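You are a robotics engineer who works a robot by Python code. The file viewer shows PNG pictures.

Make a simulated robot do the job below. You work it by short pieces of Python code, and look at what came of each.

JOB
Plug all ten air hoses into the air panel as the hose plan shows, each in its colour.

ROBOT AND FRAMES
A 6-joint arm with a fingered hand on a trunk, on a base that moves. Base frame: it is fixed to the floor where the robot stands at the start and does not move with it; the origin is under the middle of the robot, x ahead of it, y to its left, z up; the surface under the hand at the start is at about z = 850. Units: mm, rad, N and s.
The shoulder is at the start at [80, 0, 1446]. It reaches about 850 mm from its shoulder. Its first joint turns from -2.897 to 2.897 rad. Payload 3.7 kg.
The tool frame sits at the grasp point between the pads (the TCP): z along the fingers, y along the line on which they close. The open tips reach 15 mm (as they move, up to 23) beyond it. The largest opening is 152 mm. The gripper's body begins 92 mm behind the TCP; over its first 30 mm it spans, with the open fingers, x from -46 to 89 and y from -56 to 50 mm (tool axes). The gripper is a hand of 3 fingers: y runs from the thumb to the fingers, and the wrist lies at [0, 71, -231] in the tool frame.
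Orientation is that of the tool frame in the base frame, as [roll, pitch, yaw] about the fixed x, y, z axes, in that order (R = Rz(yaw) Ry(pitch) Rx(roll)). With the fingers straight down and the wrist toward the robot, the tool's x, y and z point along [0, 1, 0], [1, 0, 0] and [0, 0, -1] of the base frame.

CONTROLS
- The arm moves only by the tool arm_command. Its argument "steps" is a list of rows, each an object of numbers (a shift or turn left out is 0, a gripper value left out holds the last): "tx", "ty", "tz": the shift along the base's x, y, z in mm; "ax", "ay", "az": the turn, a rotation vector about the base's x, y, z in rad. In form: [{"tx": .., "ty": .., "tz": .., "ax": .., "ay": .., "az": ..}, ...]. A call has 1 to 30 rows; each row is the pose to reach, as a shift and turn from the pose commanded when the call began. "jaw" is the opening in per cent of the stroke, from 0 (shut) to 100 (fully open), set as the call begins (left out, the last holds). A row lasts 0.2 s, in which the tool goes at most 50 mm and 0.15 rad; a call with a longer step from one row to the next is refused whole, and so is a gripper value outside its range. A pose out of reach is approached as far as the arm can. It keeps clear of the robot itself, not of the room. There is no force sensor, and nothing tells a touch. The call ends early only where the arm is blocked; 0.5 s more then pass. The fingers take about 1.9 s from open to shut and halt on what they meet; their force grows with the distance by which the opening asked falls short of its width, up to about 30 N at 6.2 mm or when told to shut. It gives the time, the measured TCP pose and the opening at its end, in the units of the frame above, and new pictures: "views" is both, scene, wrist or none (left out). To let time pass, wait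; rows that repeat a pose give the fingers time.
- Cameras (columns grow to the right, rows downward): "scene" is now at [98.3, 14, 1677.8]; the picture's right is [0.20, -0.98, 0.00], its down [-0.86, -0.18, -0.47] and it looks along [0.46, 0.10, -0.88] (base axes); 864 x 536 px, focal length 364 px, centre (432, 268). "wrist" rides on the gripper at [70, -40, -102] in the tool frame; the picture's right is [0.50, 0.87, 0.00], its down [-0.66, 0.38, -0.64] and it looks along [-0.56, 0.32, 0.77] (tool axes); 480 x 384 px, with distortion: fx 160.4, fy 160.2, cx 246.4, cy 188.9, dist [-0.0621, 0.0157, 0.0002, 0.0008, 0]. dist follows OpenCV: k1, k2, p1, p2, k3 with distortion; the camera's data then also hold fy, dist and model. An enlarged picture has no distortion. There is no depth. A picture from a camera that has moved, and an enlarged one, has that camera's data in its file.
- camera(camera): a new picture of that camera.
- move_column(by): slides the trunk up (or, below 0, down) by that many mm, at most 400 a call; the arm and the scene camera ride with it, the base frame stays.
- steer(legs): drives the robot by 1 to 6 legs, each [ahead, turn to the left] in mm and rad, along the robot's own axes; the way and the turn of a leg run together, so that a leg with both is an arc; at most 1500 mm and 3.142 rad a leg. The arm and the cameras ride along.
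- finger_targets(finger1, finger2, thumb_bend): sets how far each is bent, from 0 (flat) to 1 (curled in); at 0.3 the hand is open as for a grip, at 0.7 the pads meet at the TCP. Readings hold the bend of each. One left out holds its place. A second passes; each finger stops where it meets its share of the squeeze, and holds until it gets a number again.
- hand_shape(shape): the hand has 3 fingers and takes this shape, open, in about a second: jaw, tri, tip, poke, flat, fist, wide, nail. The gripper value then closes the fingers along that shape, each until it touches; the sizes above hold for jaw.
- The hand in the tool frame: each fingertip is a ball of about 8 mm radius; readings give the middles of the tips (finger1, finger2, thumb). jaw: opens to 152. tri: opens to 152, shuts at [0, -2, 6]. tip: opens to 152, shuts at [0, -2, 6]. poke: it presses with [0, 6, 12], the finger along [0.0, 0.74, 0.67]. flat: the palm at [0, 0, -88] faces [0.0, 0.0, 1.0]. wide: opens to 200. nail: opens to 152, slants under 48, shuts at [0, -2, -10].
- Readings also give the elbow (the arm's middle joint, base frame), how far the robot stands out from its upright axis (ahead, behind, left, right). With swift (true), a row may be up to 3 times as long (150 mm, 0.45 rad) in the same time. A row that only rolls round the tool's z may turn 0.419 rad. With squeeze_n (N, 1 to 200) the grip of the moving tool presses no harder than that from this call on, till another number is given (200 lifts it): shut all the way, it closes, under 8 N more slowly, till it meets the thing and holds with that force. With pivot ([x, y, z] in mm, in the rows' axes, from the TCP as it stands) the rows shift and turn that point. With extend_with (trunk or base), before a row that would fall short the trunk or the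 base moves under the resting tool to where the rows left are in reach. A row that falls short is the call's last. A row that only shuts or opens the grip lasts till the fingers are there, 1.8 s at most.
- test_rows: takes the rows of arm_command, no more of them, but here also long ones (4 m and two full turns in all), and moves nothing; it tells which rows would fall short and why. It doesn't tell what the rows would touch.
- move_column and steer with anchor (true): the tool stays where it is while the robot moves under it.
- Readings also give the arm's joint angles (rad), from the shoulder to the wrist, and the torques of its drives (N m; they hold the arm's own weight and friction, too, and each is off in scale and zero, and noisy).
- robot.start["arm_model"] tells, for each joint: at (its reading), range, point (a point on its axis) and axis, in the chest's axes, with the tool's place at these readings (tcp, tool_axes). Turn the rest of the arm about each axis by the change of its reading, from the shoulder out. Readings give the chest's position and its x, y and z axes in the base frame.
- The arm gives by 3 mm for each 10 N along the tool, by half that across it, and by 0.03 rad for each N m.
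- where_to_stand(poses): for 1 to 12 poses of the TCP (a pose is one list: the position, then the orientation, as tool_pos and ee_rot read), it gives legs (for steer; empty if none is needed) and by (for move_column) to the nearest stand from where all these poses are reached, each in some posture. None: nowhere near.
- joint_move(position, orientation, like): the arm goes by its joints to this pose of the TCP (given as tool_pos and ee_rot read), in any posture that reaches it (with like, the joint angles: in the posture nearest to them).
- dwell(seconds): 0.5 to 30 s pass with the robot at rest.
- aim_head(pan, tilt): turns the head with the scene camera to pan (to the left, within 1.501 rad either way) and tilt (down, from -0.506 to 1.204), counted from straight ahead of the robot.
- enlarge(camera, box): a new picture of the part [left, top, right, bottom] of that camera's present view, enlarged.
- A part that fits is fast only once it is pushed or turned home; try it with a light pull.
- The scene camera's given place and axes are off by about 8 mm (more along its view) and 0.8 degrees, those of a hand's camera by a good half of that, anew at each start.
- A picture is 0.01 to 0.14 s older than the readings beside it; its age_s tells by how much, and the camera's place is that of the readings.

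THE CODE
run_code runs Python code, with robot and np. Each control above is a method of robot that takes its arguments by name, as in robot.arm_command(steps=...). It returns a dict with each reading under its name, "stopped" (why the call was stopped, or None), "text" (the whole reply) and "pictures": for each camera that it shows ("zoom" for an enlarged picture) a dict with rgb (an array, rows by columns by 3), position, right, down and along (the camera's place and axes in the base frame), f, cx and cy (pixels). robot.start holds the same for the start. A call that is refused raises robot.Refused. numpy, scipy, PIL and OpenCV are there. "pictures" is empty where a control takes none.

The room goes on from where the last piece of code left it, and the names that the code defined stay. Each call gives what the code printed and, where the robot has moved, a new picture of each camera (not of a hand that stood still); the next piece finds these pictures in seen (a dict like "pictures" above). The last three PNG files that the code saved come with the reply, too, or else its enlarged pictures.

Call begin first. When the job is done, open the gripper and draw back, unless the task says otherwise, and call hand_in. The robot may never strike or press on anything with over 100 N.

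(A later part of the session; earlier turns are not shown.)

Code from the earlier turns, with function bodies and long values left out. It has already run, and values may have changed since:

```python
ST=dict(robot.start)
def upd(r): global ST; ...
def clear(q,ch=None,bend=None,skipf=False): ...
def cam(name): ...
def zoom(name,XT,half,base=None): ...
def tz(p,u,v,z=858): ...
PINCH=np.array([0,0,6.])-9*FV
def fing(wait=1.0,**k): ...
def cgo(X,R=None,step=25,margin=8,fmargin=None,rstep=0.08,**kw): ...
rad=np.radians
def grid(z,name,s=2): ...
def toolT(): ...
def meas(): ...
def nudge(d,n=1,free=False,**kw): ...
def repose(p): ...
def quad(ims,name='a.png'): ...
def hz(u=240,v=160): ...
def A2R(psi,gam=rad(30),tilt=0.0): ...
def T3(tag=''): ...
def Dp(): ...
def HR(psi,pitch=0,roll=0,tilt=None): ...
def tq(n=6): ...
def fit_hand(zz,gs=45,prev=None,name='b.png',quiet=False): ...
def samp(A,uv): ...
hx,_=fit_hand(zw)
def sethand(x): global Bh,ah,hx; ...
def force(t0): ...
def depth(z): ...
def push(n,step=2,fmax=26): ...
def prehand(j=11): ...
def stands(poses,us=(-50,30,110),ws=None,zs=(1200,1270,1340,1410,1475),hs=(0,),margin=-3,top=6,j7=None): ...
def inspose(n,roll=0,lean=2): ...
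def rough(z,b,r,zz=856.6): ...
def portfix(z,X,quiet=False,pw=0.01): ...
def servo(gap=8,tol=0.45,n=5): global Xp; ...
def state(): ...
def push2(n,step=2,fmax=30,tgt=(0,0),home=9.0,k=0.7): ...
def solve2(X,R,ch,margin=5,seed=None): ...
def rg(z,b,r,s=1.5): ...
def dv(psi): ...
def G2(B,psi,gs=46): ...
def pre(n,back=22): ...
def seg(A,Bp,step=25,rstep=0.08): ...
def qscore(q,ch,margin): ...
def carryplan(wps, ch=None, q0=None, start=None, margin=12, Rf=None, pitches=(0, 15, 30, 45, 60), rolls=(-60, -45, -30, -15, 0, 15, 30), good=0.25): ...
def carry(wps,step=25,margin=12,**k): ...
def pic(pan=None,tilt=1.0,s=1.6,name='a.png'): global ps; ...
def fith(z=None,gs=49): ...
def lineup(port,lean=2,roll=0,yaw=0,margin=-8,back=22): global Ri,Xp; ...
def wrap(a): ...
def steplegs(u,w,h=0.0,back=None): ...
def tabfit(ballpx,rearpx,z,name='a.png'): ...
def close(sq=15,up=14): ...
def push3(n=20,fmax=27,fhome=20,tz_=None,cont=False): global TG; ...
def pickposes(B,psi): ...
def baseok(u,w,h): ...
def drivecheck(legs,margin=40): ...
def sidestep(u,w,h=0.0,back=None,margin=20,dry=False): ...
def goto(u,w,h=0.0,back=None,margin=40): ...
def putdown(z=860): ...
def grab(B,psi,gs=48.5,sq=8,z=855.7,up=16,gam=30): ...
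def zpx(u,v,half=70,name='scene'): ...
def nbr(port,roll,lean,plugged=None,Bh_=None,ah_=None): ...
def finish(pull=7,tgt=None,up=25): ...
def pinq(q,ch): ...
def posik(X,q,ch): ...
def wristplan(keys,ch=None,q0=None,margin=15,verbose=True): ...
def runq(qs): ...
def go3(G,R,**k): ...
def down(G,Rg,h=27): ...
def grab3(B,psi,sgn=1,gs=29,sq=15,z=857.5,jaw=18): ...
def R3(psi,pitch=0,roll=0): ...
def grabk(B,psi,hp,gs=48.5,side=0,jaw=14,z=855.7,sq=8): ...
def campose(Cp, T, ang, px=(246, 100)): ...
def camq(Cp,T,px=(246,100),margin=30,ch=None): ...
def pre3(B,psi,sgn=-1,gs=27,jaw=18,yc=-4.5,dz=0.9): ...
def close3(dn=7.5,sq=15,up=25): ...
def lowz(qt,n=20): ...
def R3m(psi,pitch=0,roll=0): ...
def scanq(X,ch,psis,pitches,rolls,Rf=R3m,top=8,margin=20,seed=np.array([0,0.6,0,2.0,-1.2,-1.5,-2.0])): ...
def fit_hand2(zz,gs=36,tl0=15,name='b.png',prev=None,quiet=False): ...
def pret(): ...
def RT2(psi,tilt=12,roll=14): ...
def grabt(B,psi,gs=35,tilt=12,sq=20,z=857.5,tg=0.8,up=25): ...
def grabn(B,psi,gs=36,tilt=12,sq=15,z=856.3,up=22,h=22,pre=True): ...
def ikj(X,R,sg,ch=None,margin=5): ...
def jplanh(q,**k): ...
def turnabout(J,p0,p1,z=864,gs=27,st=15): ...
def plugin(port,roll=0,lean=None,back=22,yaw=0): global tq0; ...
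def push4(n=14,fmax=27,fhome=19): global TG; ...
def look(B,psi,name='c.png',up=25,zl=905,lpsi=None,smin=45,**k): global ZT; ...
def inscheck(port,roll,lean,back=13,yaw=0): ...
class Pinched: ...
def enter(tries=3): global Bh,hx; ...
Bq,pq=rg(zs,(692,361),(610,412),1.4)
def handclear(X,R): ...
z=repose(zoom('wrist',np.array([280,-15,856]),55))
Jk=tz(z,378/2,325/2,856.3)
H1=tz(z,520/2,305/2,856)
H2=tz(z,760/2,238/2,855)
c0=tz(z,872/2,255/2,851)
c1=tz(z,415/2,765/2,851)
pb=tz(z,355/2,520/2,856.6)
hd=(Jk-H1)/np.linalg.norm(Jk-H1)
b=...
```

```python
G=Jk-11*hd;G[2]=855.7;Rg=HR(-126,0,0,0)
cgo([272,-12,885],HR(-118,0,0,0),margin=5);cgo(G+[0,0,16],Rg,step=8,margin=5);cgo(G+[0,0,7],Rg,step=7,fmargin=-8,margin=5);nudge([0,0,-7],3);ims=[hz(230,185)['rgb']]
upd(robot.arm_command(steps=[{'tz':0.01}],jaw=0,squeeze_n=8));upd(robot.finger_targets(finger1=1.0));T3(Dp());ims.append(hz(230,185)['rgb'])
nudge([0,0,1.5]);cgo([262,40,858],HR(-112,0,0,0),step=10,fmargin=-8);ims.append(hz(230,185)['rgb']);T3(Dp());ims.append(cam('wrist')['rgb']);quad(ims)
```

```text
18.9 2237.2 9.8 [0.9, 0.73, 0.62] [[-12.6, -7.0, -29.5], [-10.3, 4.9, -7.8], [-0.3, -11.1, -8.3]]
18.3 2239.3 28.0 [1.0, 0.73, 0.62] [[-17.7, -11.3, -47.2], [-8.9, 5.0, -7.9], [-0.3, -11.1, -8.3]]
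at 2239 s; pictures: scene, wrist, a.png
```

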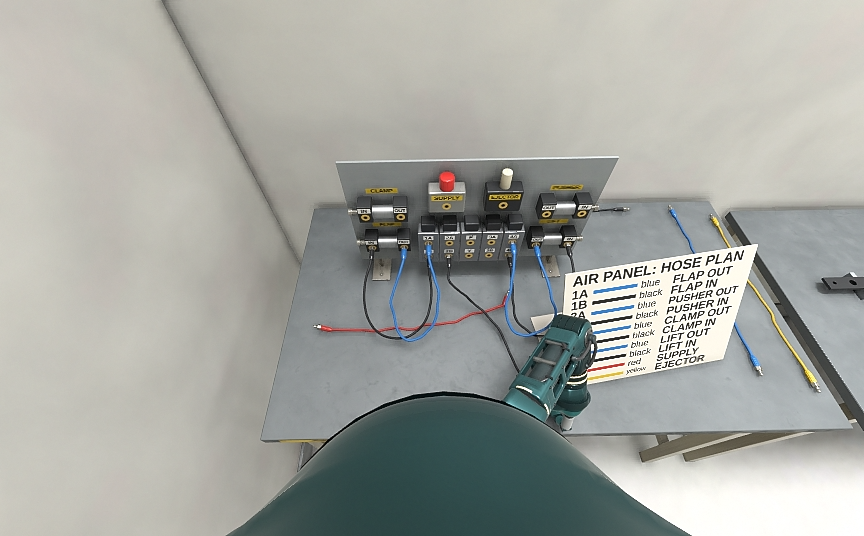

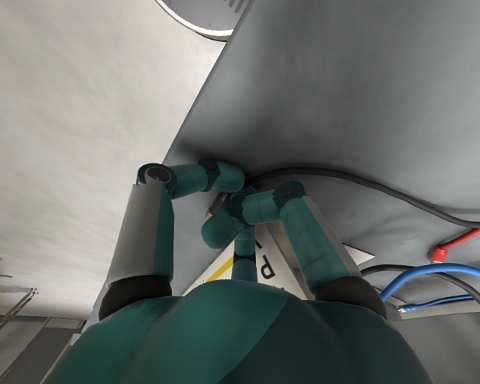

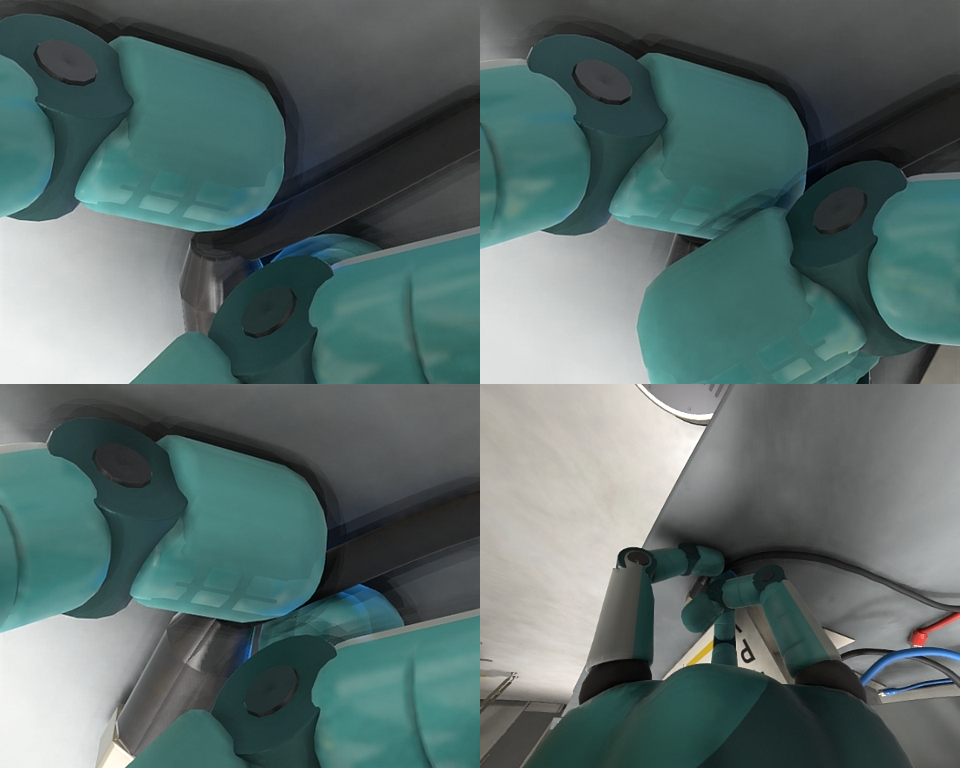

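```python
cgo([268,95,858],HR(-100,0,0,0),step=10,fmargin=-8);cgo([280,150,858],HR(-88,0,0,0),step=10,fmargin=-8);im=cam('wrist')['rgb']
upd(robot.arm_command(steps=[{}]*3,jaw=14));nudge([0,0,22],3);prehand(14);cgo([295,125,895],HR(-75,0,0,0));pw=repose(cam('wrist'));quad([im,pw['rgb']],'b.png');grid(pw,'a.png',2)
```

```text
32.3 2248.2 26.9 [1.0, 0.7, 0.56] [[-17.3, -9.8, -46.7], [-16.4, 9.6, -10.0], [-0.3, -18.4, -9.7]]
at 2249 s; pictures: scene, wrist, b.png, a.png
```

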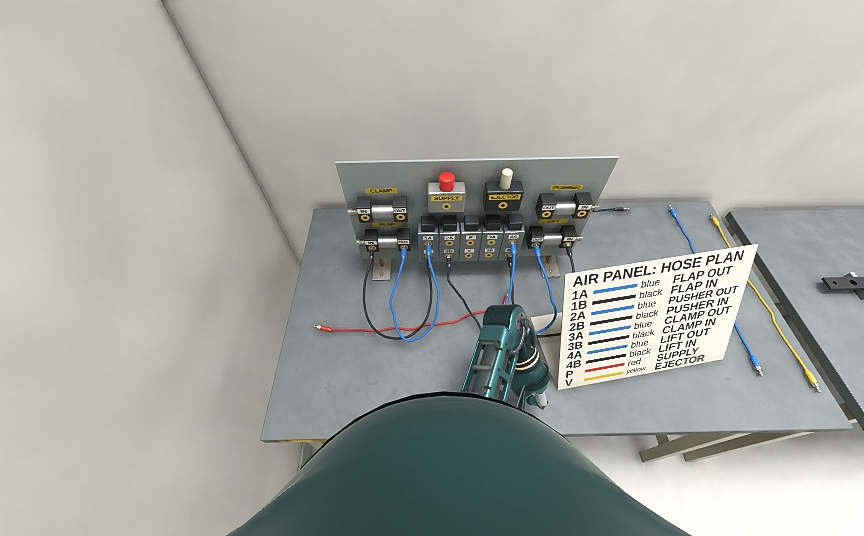

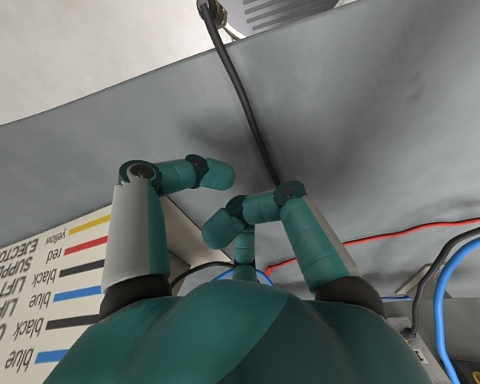

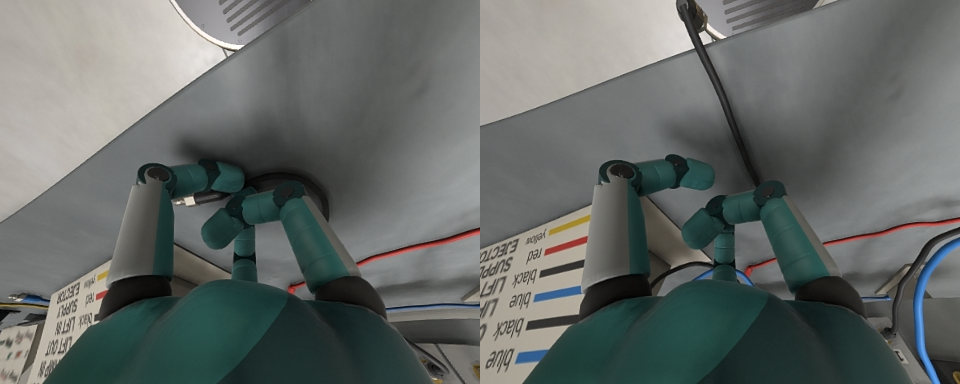

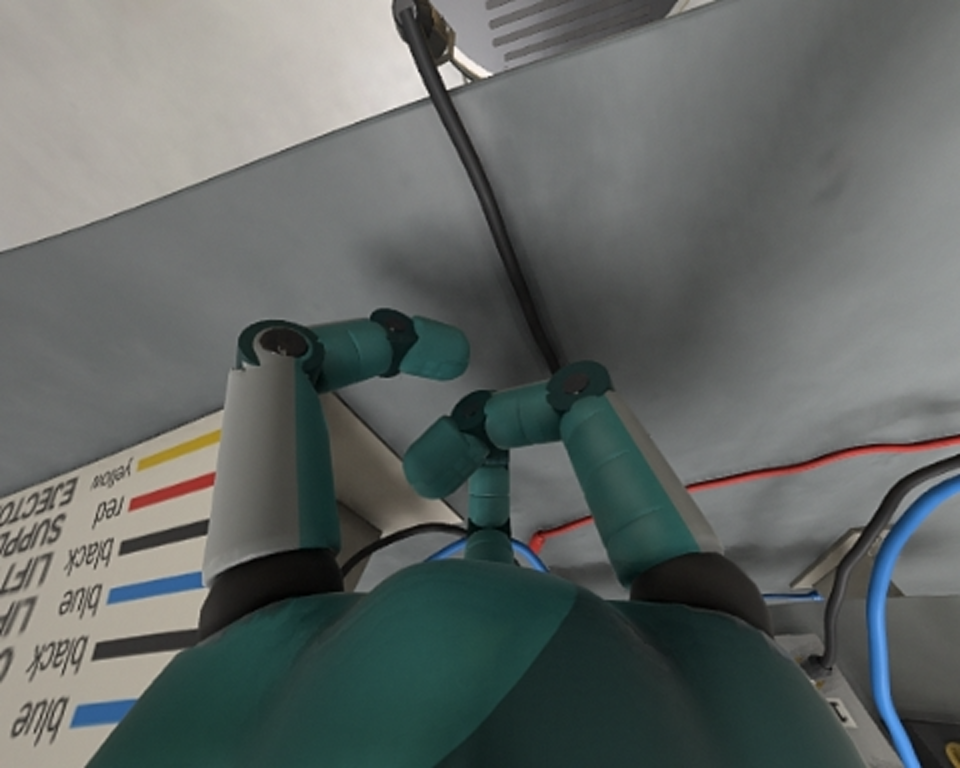

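```python
print([tz(pw,x/2,y/2,854).round() for x,y in ((440,100),(490,205),(548,360))])
prehand(4)
cgo([262,190,890],HR(-65,0,0,0));cgo([258,190,864],HR(-65,0,0,0),step=9,fmargin=-8);t0=tq(1);nudge([0,0,-7.5],3);print(meas().round(1),force(t0).round(0))
cgo([250,110,857],HR(-85,0,0,0),step=12,fmargin=-8);im=cam('wrist')['rgb']
cgo([252,45,857],HR(-102,0,0,0),step=12,fmargin=-8);quad([im,cam('wrist')['rgb']])
```

```text
[array([207., 137., 854.]), array([242., 144., 854.]), array([321., 155., 854.])]
20.4 2255.6 27.2 [1.0, 0.73, 0.61] [[-17.0, -10.4, -46.3], [-10.0, 5.9, -10.0], [-0.4, -12.1, -10.1]]
[257.8 190.6 857.1] [ 2. -3. -5.]
at 2262 s; pictures: scene, wrist, a.png
```

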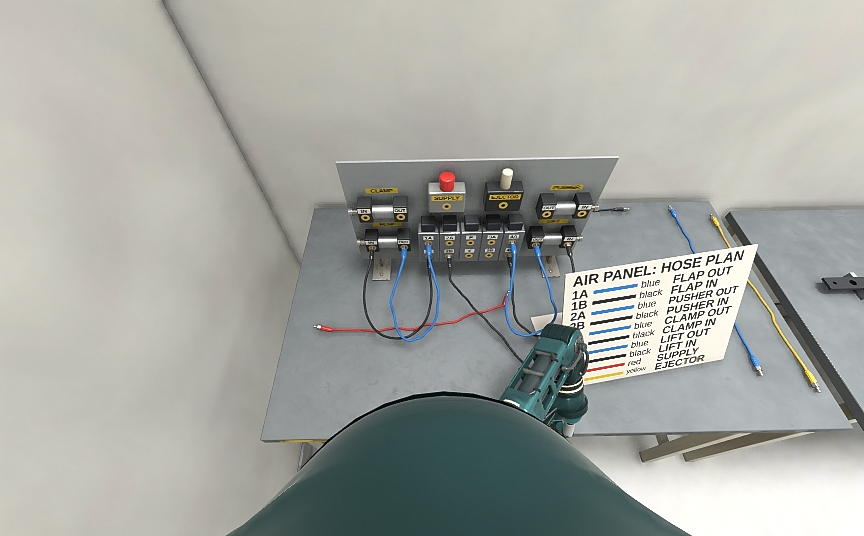

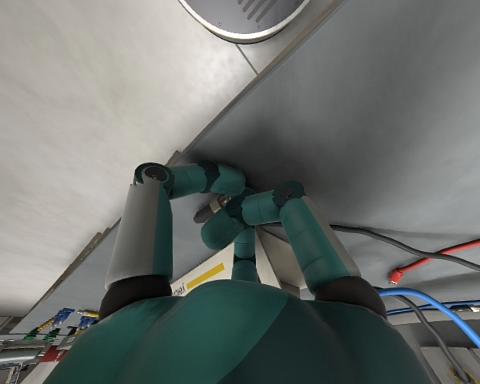

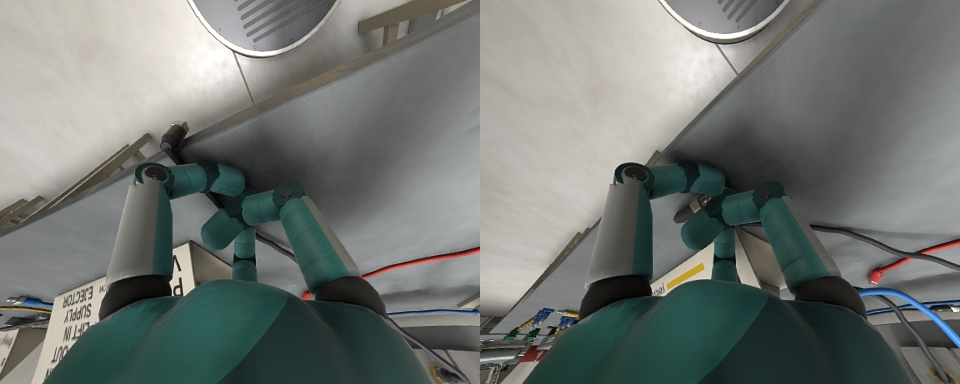

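```python
nudge([0,4,6],2);nudge([0,0,25],3);cgo([270,-15,905],HR(-105,4,0,0),margin=5);pw=repose(cam('wrist'));z=repose(zoom('wrist',np.array([255,10,856]),60));grid(z,'a.png',2)
```

```text
at 2265 s; pictures: scene, wrist, a.png
```

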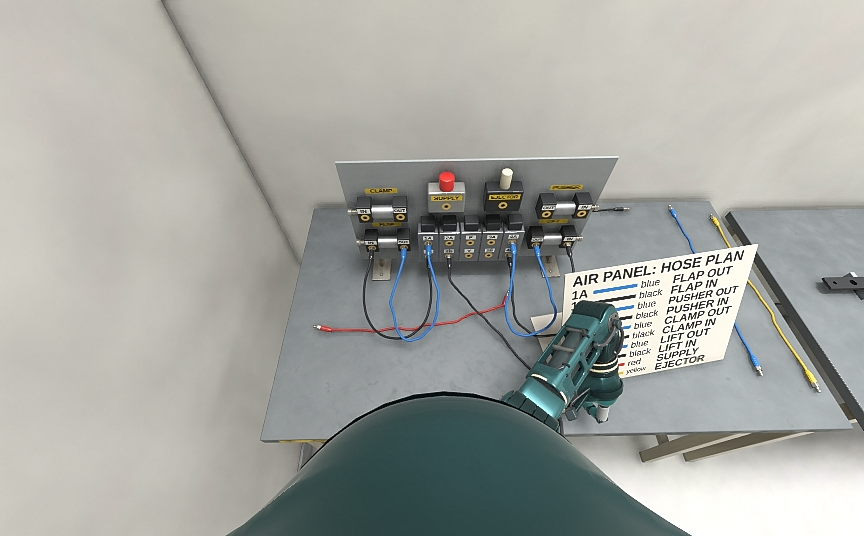

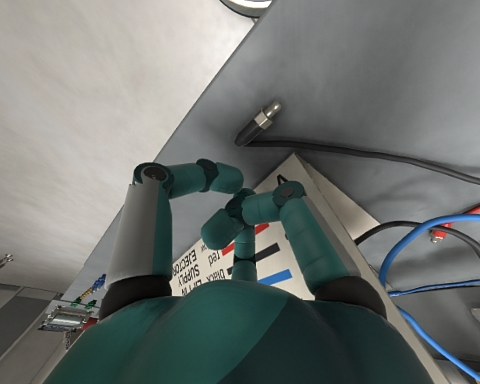

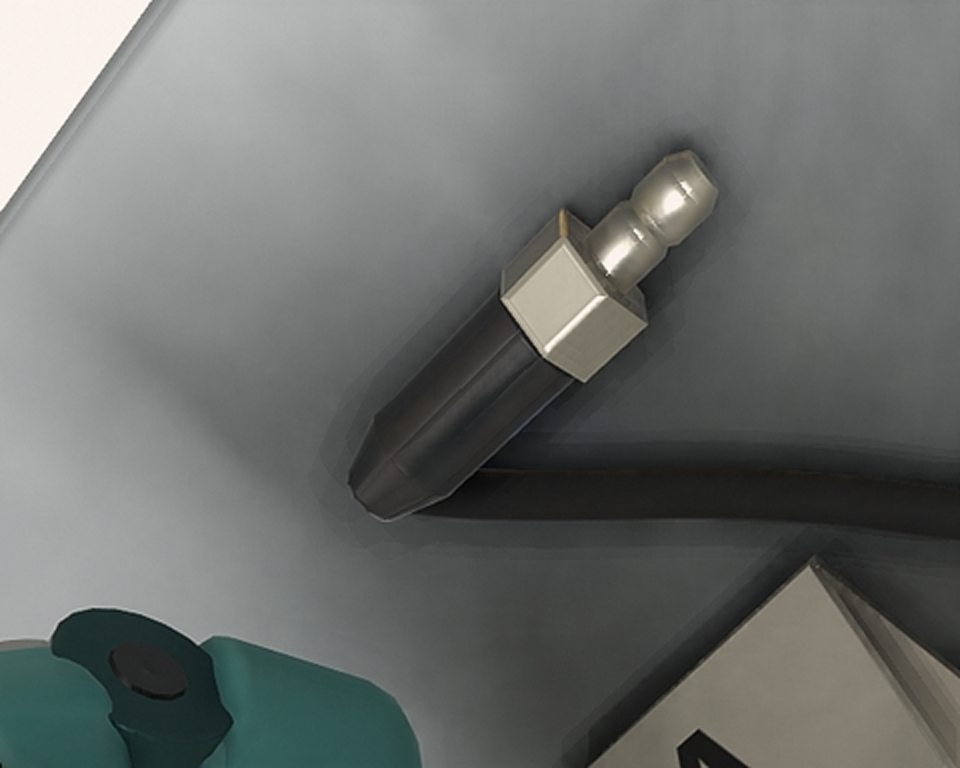

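```python
B,psi=rough(z,(677/2,198/2),(385/2,490/2));B,psi,s=fit_table2(z,B,psi,'c.png');Jk=B-45.5*dv(psi);Hq=tz(z,700/2,495/2,855.5);print(Jk.round(1),np.degrees(np.arctan2(*(Jk-Hq)[1::-1])).round())
cgo([225,40,935],HR(-80,0,0,0));fing(finger1=1.0,finger2=0.47,thumb_bend=0.95,wait=1.5);T3()
def pegpos(): p,R=toolT();return p+R@np.array(ST['fingertips'][1])
def peggo(X,R=None,**k):
    R=toolT()[1] if R is None else R;return cgo(np.array(X,float)+R@(PINCH-np.array(ST['fingertips'][1])),R,**k)
for a in (70,130,203):
    X=Jk+38*dv(rad(a));X[2]=859;R=HR(-80,0,0,0);b=ikj(X+R@(PINCH-np.array(ST['fingertips'][1])),R,-1,margin=-10);print(a,b and (b[0],b[1].round(2),clear(b[1],skipf=True)))
```

```text
rough [252.6  40.4 856.6] 92.2 45.2
table fit [252.5  40.7 856.6] psi 92.2 pitch 1.3 score 79
[254.2  -4.8 856.6] -135.0
 2269.6 29.0 [1.0, 0.47, 0.83] [[-18.9, -9.9, -49.3], [-44.8, 26.2, 6.3], [0.1, 16.1, -18.6]]
70 (0.33, array([ 0.72,  0.09,  0.  ,  1.49, -0.69, -1.67, -1.46]), (79.1, 'sign', 40))
130 (0.39, array([ 0.82,  0.02,  0.  ,  1.57, -0.7 , -1.62, -1.54]), (95.3, 'table', 40))
203 (0.47, array([ 0.93,  0.1 ,  0.  ,  1.47, -0.7 , -1.54, -1.62]), (96.1, 'table', 40))
at 2270 s; pictures: scene, wrist, c.png
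```

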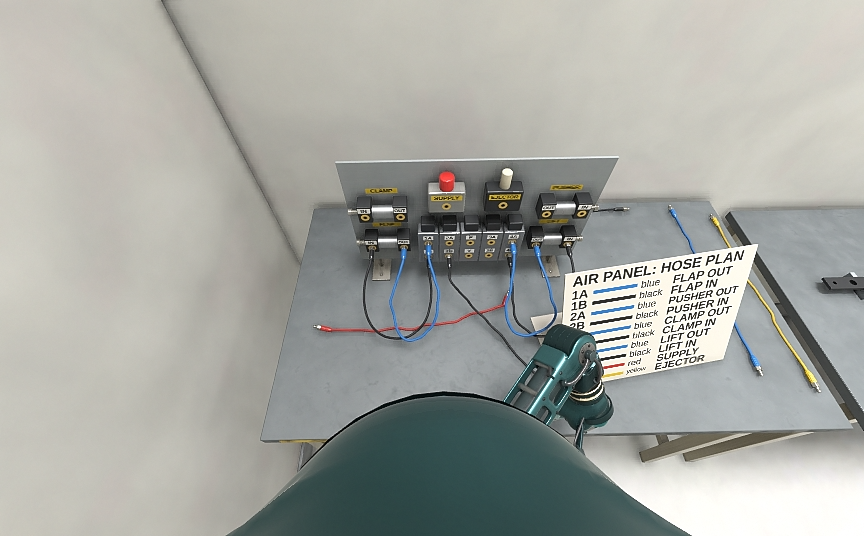

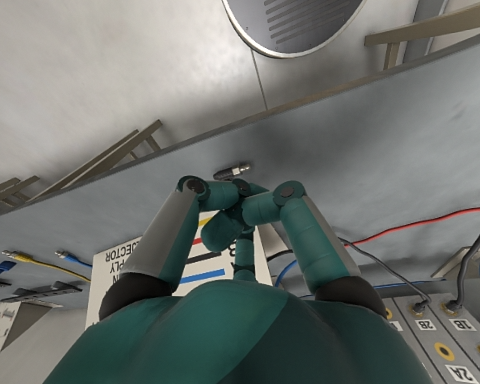

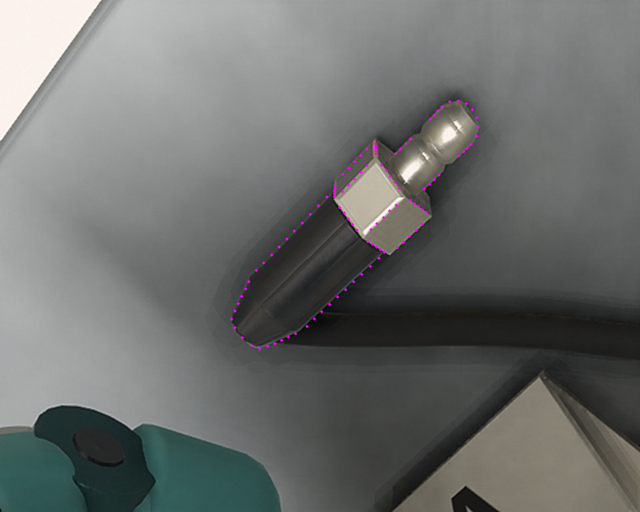

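```python
R=HR(-80,0,0,0)
def arcpt(a,r=37,zz=859.3): X=Jk+r*dv(rad(a));X[2]=zz;return X
peggo(arcpt(69,42,885),R,margin=5);peggo(arcpt(69,42,866),fmargin=-5,step=8);t0=tq(1);peggo(arcpt(69,42),fmargin=-5,step=3);print(pegpos().round(1),force(t0).round(0))
ims=[]
for a in range(82,204,11):
    peggo(arcpt(a),fmargin=-5,step=8)
    if a in (115,159): ims.append(cam('wrist')['rgb'])
ims.append(cam('wrist')['rgb']);peggo(arcpt(196,37,862),fmargin=-5);nudge([0,0,35],3);prehand(11);cgo([262,-25,905],HR(-108,4,0,0),margin=5);pw=repose(cam('wrist'));ims.append(pw['rgb']);quad(ims)
```

```text
[269.2  34.4 859.3] [0. 0. 0.]
28.9 2286.9 26.5 [1.0, 0.71, 0.58] [[-18.5, -10.8, -47.1], [-13.9, 8.5, -9.8], [0.5, -16.6, -9.8]]
at 2289 s; pictures: scene, wrist, a.png
```

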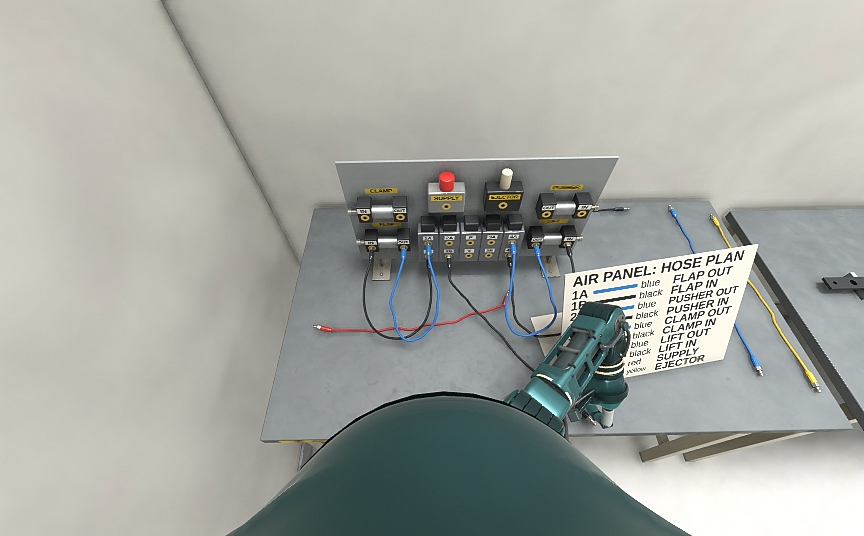

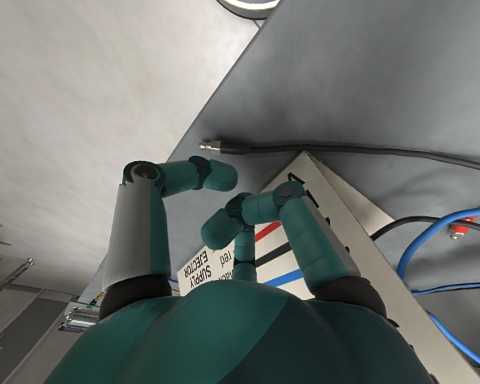

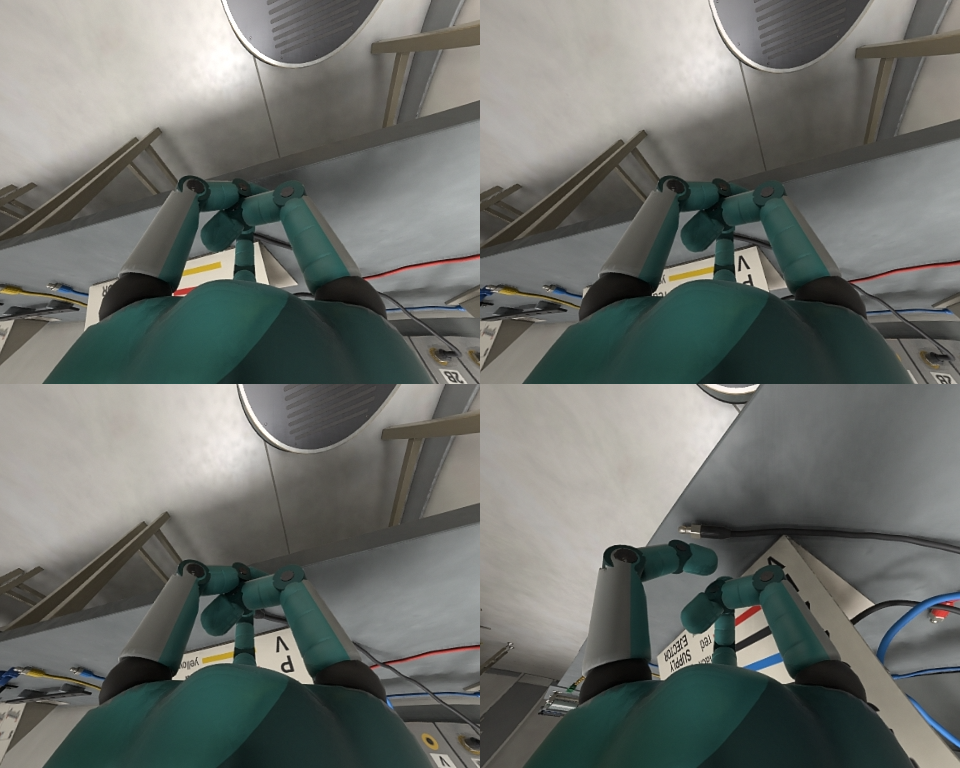

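```python
Bq,pq=rough(pw,(203,145),(248,149));z=repose(zoom('wrist',Bq-22*dv(pq),40));B,psi,s=fit_table2(z,Bq,pq,'c.png')
for dz in (0,12,22): print(dz,ikj(G2(B,psi,48)+[0,0,dz-2],A2R(psi),-1,margin=-10))
with Pinched():
    o=stands([inspose('PUSHER IN',0,6),inspose('PUSHER IN',10,6)],us=(-50,20,90),ws=(100,200,311),zs=(1410,1475),top=6,j7=-1,margin=-5)
    wps=[((255,70,900),-112,None,None),((300,130,980),-90,None,None),((400,130,1080),-60,None,None),((490,80,1150),-30,None,None),((545,0,1150),-8,None,None),((550,-29,1110),0,6,None)]
    q0=ikj(G2(B,psi,48)+[0,0,20],A2R(psi),-1,margin=-10)[1]
    pl=carryplan(wps,q0=q0,start=(G2(B,psi,48)+[0,0,20],A2R(psi)),margin=10,good=0.1)
```

```text
rough [223.1 -39.4 856.6] -141.4 43.7
table fit [222.8 -41.5 856.1] psi -142.4 pitch 3.6 score 69
0 (0.22, array([ 0.843,  0.649,  0.   ,  0.506, -0.292, -1.792, -0.422]))
12 (0.12, array([ 0.843,  0.6  ,  0.   ,  0.656, -0.3  , -1.888, -0.452]))
22 (0.06, array([ 0.843,  0.573,  0.   ,  0.747, -0.307, -1.95 , -0.473]))
(0.54, -50, 200, 0, 1475, array([ 0.33,  0.76,  0.  ,  1.22, -0.42, -1.34, -2.43]))
(0.49, -50, 100, 0, 1475, array([ 0.14,  0.69,  0.  ,  1.36, -0.52, -1.49, -2.31]))
(0.47, -50, 200, 0, 1410, array([ 0.33,  0.84,  0.  ,  1.32, -0.41, -1.51, -2.5 ]))
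(0.45, 20, 200, 0, 1475, array([ 0.38,  0.57,  0.  ,  1.6 , -0.38, -1.5 , -2.55]))
(0.38, -50, 311, 0, 1410, array([ 0.52,  1.  ,  0.  ,  0.97, -0.3 , -1.27, -2.6 ]))
(0.33, 20, 100, 0, 1475, array([ 0.16,  0.5 ,  0.  ,  1.73, -0.51, -1.63, -2.41]))
[([255.0, 70.0, 900.0], -112, 0, 30, 0.02), ([300.0, 130.0, 980.0], -90, 0, 30, 0.11), ([400.0, 130.0, 1080.0], -60, 15, 30, 0.11), ([490.0, 80.0, 1150.0], -30, 15, 15, 0.16), ([545.0, 0.0, 1150.0], -8, 15, 0, 0.42), ([550.0, -29.0, 1110.0], 0, 6, 0, 0.39)] [ 0.54  0.84  0.    1.09 -0.29 -1.24 -2.61]
at 2289 s; pictures: c.png
```

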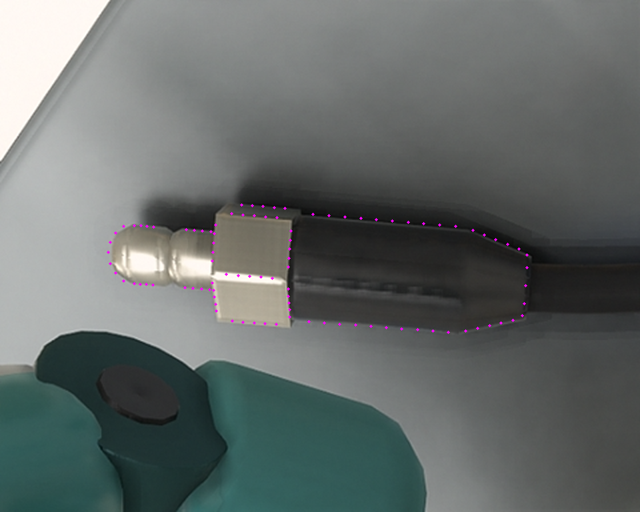

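```python
wps=[((262,8,895),-125,None,None),((280,30,960),-105,None,None),((330,55,1050),-82,None,None),((410,70,1145),-58,None,None),((500,40,1160),-35,None,None),((546,-20,1135),-10,8,0),((550,-29,1110),0,6,0)]
with Pinched():
    pl=carryplan(wps,q0=q0,start=(G2(B,psi,48)+[0,0,20],A2R(psi)),margin=10,good=0.03,pitches=(0,10,20,30),rolls=(0,10,20))
G=G2(B,psi,48.5);G[2]=855.7;Rg=A2R(psi)
cgo(G+[0,0,22],Rg,margin=5);cgo(G+[0,0,6],Rg,step=7,fmargin=-8);nudge([0,0,-6],3);close(8,12)
nudge([0,0,6],1);x,s=fit_hand(hz(218,192),gs=50);sethand(x)
```

```text
[([262.0, 8.0, 895.0], -125, 0, 10, 0.01), ([280.0, 30.0, 960.0], -105, 10, 20, 0.05), ([330.0, 55.0, 1050.0], -82, 20, 20, 0.1), ([410.0, 70.0, 1145.0], -58, 20, 10, 0.04), ([500.0, 40.0, 1160.0], -35, 10, 0, 0.12), ([546.0, -20.0, 1135.0], -10, 8, 0, 0.43), ([550.0, -29.0, 1110.0], 0, 6, 0, 0.39)] [ 0.54  0.84  0.    1.09 -0.29 -1.24 -2.61]
23.6 2293.1 4.5 [0.84, 0.72, 0.6] [[-6.1, -3.0, -20.2], [-13.0, 6.8, -10.4], [-0.5, -13.2, -9.5]]
15.2 2297.2 23.8 [1.0, 0.75, 0.95] [[-19.2, -10.6, -47.7], [-7.5, 4.5, -12.7], [0.1, -8.6, -13.2]]
hand fit [-38.4 -29.4  -2.4] yaw 38.0 tilt 9.2 gs 45.3 off [0.5 0.2 3.3] score 7
at 2298 s; pictures: scene, wrist, a.png, b.png
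```

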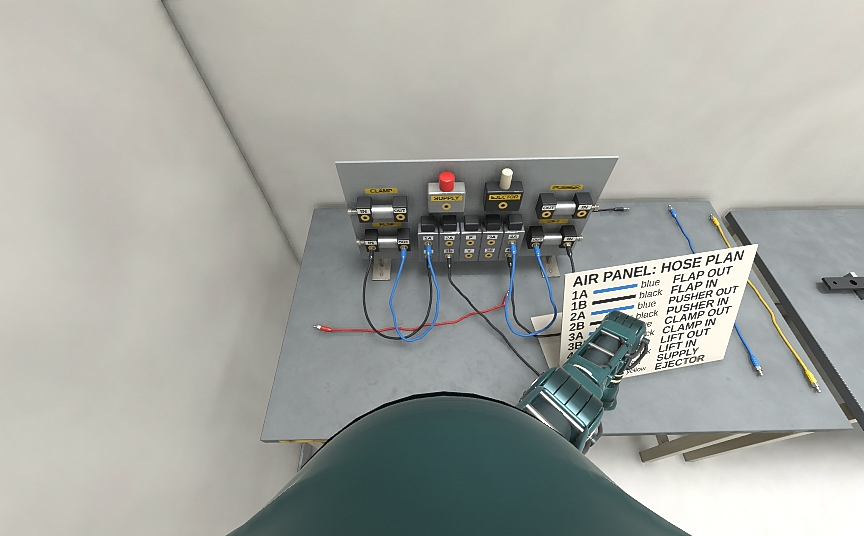

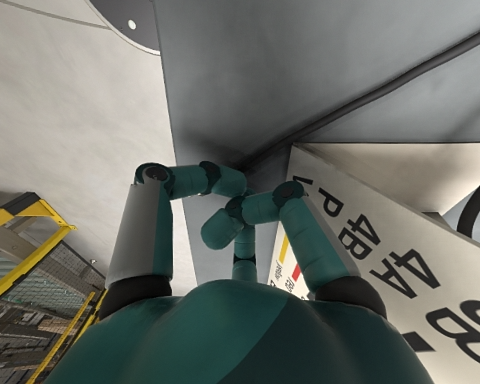

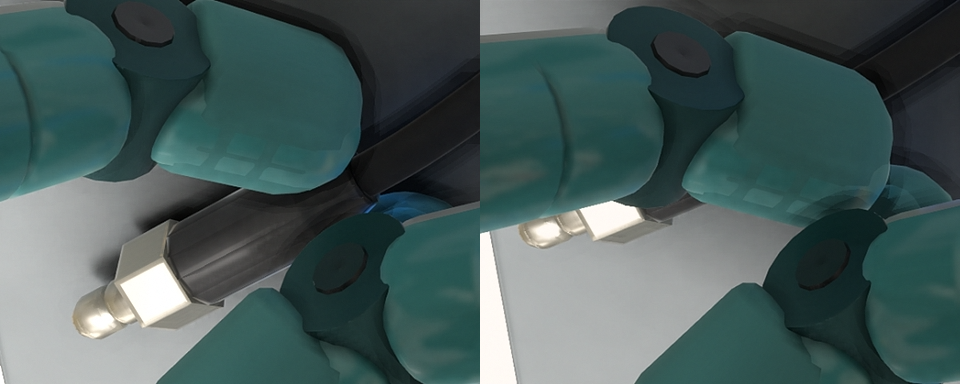

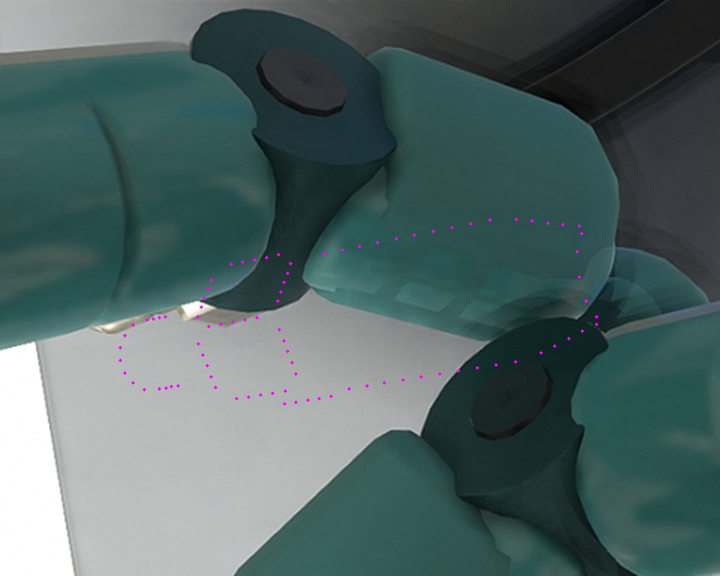

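```python
nudge([0,0,6],1);prehand(11);cgo([258,-28,900],HR(-118,2,0,0),margin=5)
z=repose(zoom('wrist',B-22*dv(psi),40));B,psi,s=fit_table2(z,B,psi,'c.png')
def grab2(B,psi,gs=50,z=855.3,h=22,up=12,sq=8):
    G=G2(B,psi,gs);G[2]=z;Rg=A2R(psi)
    cgo(G+[0,0,h],Rg,margin=5);cgo(G+[0,0,6],Rg,step=7,fmargin=-8);nudge([0,0,-6],3);print('dz',(meas()-G).round(1));close(sq,up)
    nudge([0,0,6],1);x,s=fit_hand(hz(218,192),gs=gs);sethand(x);return s
assert s>45
s=grab2(B,psi,50.5)
```

```text
29.6 2302.0 26.9 [1.0, 0.71, 0.57] [[-18.2, -10.2, -46.9], [-14.7, 7.9, -9.8], [0.8, -17.3, -10.5]]
table fit [217.3 -36.  856.5] psi -146.5 pitch 2.8 score 71
dz [ 0.4 -0.3  2.7]
23.2 2307.9 4.4 [0.83, 0.72, 0.6] [[-5.4, -2.9, -19.1], [-11.5, 6.9, -10.0], [0.8, -12.8, -9.6]]
15.5 2311.8 24.4 [1.0, 0.76, 0.94] [[-18.4, -10.5, -46.6], [-7.4, 4.3, -13.1], [-0.1, -9.3, -11.9]]
hand fit [-51.4 -29.1  10.5] yaw 30.8 tilt 0.3 gs 54.7 off [-0.7  1.4 22.6] score 36
at 2312 s; pictures: scene, wrist, c.png, a.png, b.png
```

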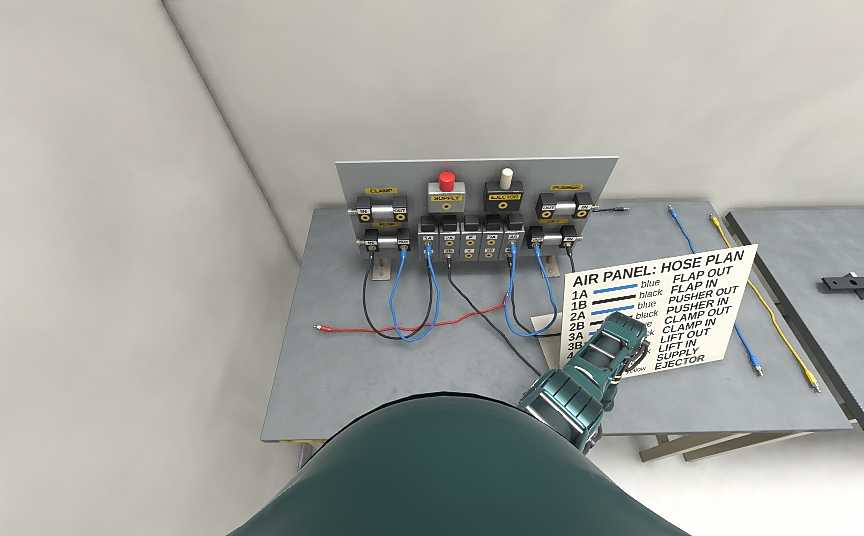

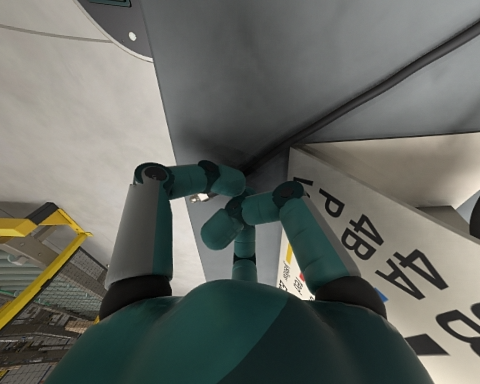

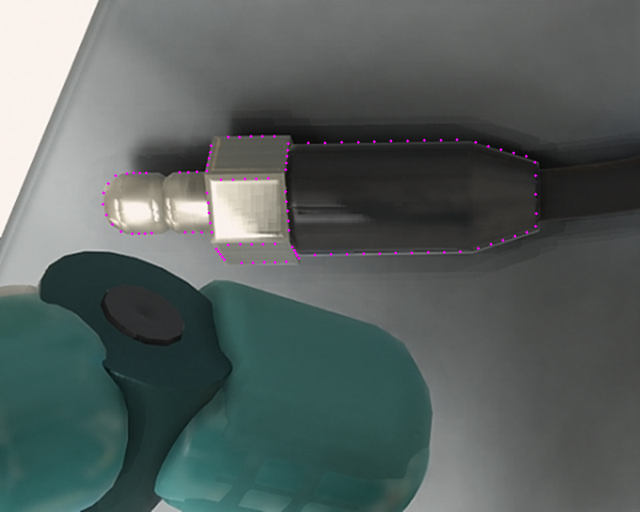

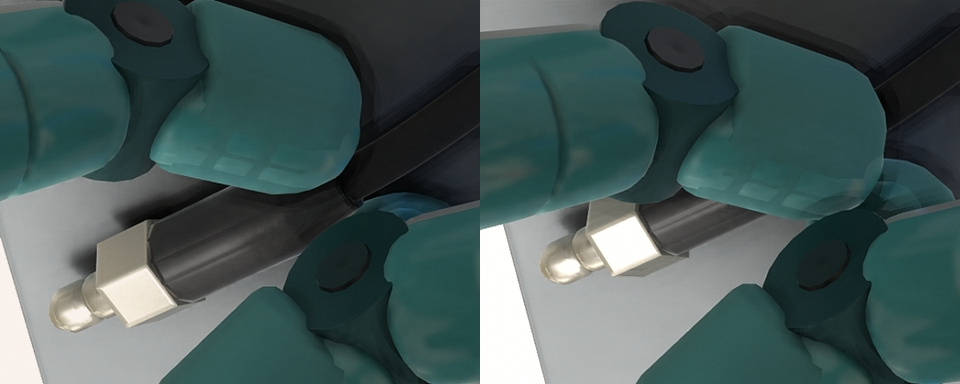

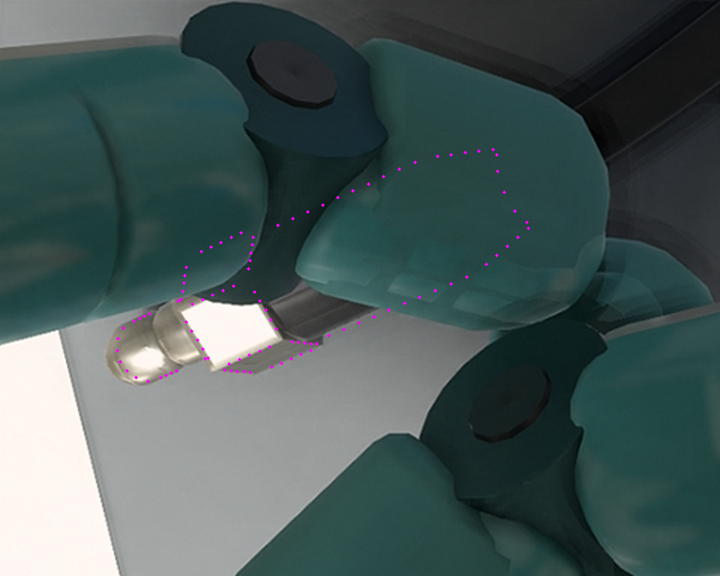

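```python
nudge([0,0,6],1);prehand(14);cgo([256,-24,900],HR(-120,2,0,0),margin=5)
z=repose(zoom('wrist',B-22*dv(psi),40));B,psi,s=fit_table2(z,B,psi,'c.png');assert s>45
hp=max(psi,rad(-142));Gc=B-40*dv(psi);print(np.degrees(hp))
s=grabn(Gc+40*dv(hp),hp,gs=40,tilt=0,sq=15,z=855.7,up=14,h=20,pre=False)
```

```text
32.2 2316.8 27.1 [1.0, 0.71, 0.56] [[-18.8, -10.7, -47.1], [-16.4, 8.6, -9.5], [-0.3, -19.3, -10.1]]
table fit [217.1 -34.1 855.8] psi -148.1 pitch 3.4 score 68
-142.0
dz [ 0.3 -0.1  1.6]
25.9 2322.0 6.8 [0.84, 0.72, 0.59] [[-7.3, -3.8, -20.5], [-12.7, 8.5, -10.8], [-0.2, -14.2, -9.9]]
23.5 2322.9 3.1 [0.87, 0.73, 0.59] [[-12.4, -6.4, -22.9], [-12.8, 7.4, -11.0], [-0.1, -12.4, -11.2]]
22.3 2325.6 24.8 [0.99, 0.72, 0.94] [[-18.8, -10.6, -45.6], [-12.4, 6.5, -9.9], [0.2, -11.9, -10.6]]
hand fit [-39.9 -24.9  -6.5] yaw 35.1 tilt -3.5 gs 40.1 off [-1.   0.8  6.2] score 40
at 2326 s; pictures: scene, wrist, c.png, a.png, b.png
```

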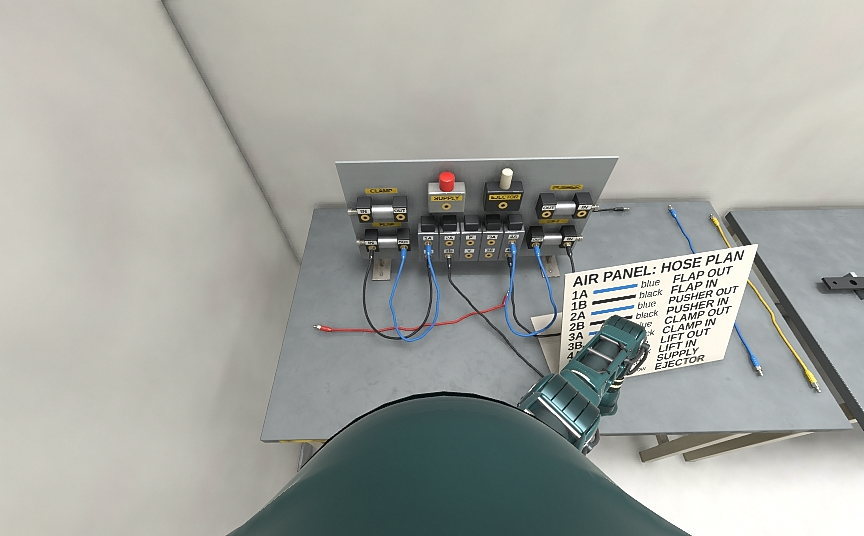

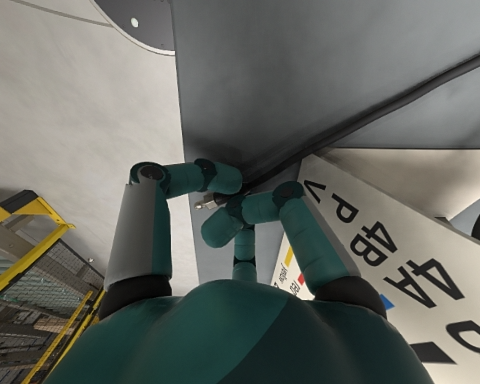

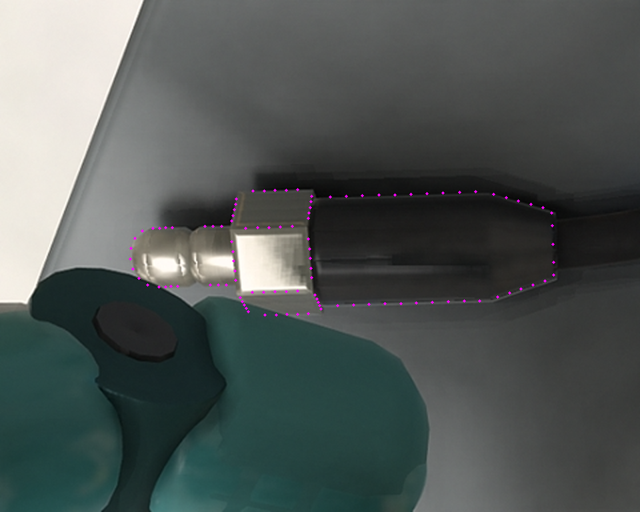

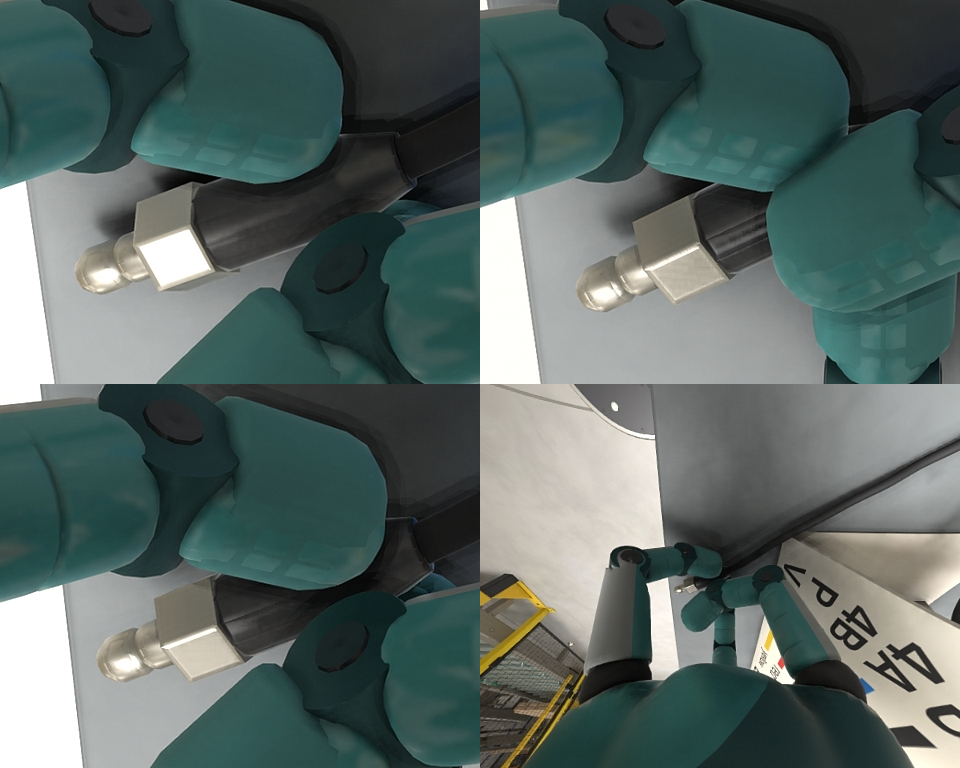

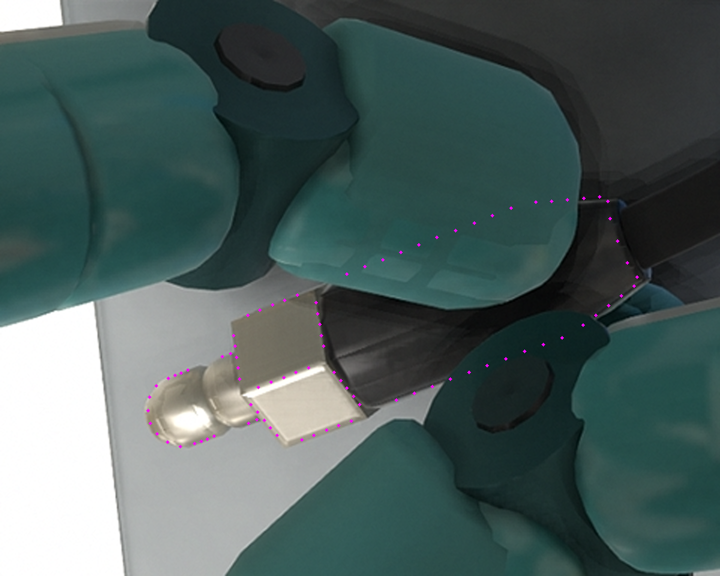

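```python
cgo([255,-5,880],HR(-130,0,5,0),step=10,margin=5)
carry([((262,8,895),-123,0,10),((280,30,960),-105,10,20),((330,55,1050),-82,20,20)],step=15,margin=10,good=0.0);s=fit_hand2(hz(218,192),40,0,prev=hx);T3(Dp());grid(cam('wrist'),'a.png',2)
```

```text
[([262.0, 8.0, 895.0], -123, 0, 10, 0.06), ([280.0, 30.0, 960.0], -105, 10, 20, 0.06), ([330.0, 55.0, 1050.0], -82, 20, 20, 0.1)] [ 0.47  0.1   0.    2.08 -0.76 -1.89 -1.38]
hand fit [-39.6 -24.8  -8.8] yaw 35.4 tilt -6.5 gs 39.6 off [-1.   0.1  6.5] score 46
23.8 2330.2 25.1 [0.99, 0.73, 0.94] [[-18.8, -10.6, -45.6], [-13.4, 7.6, -11.0], [0.2, -11.9, -10.6]]
at 2330 s; pictures: scene, wrist, b.png, a.png
```

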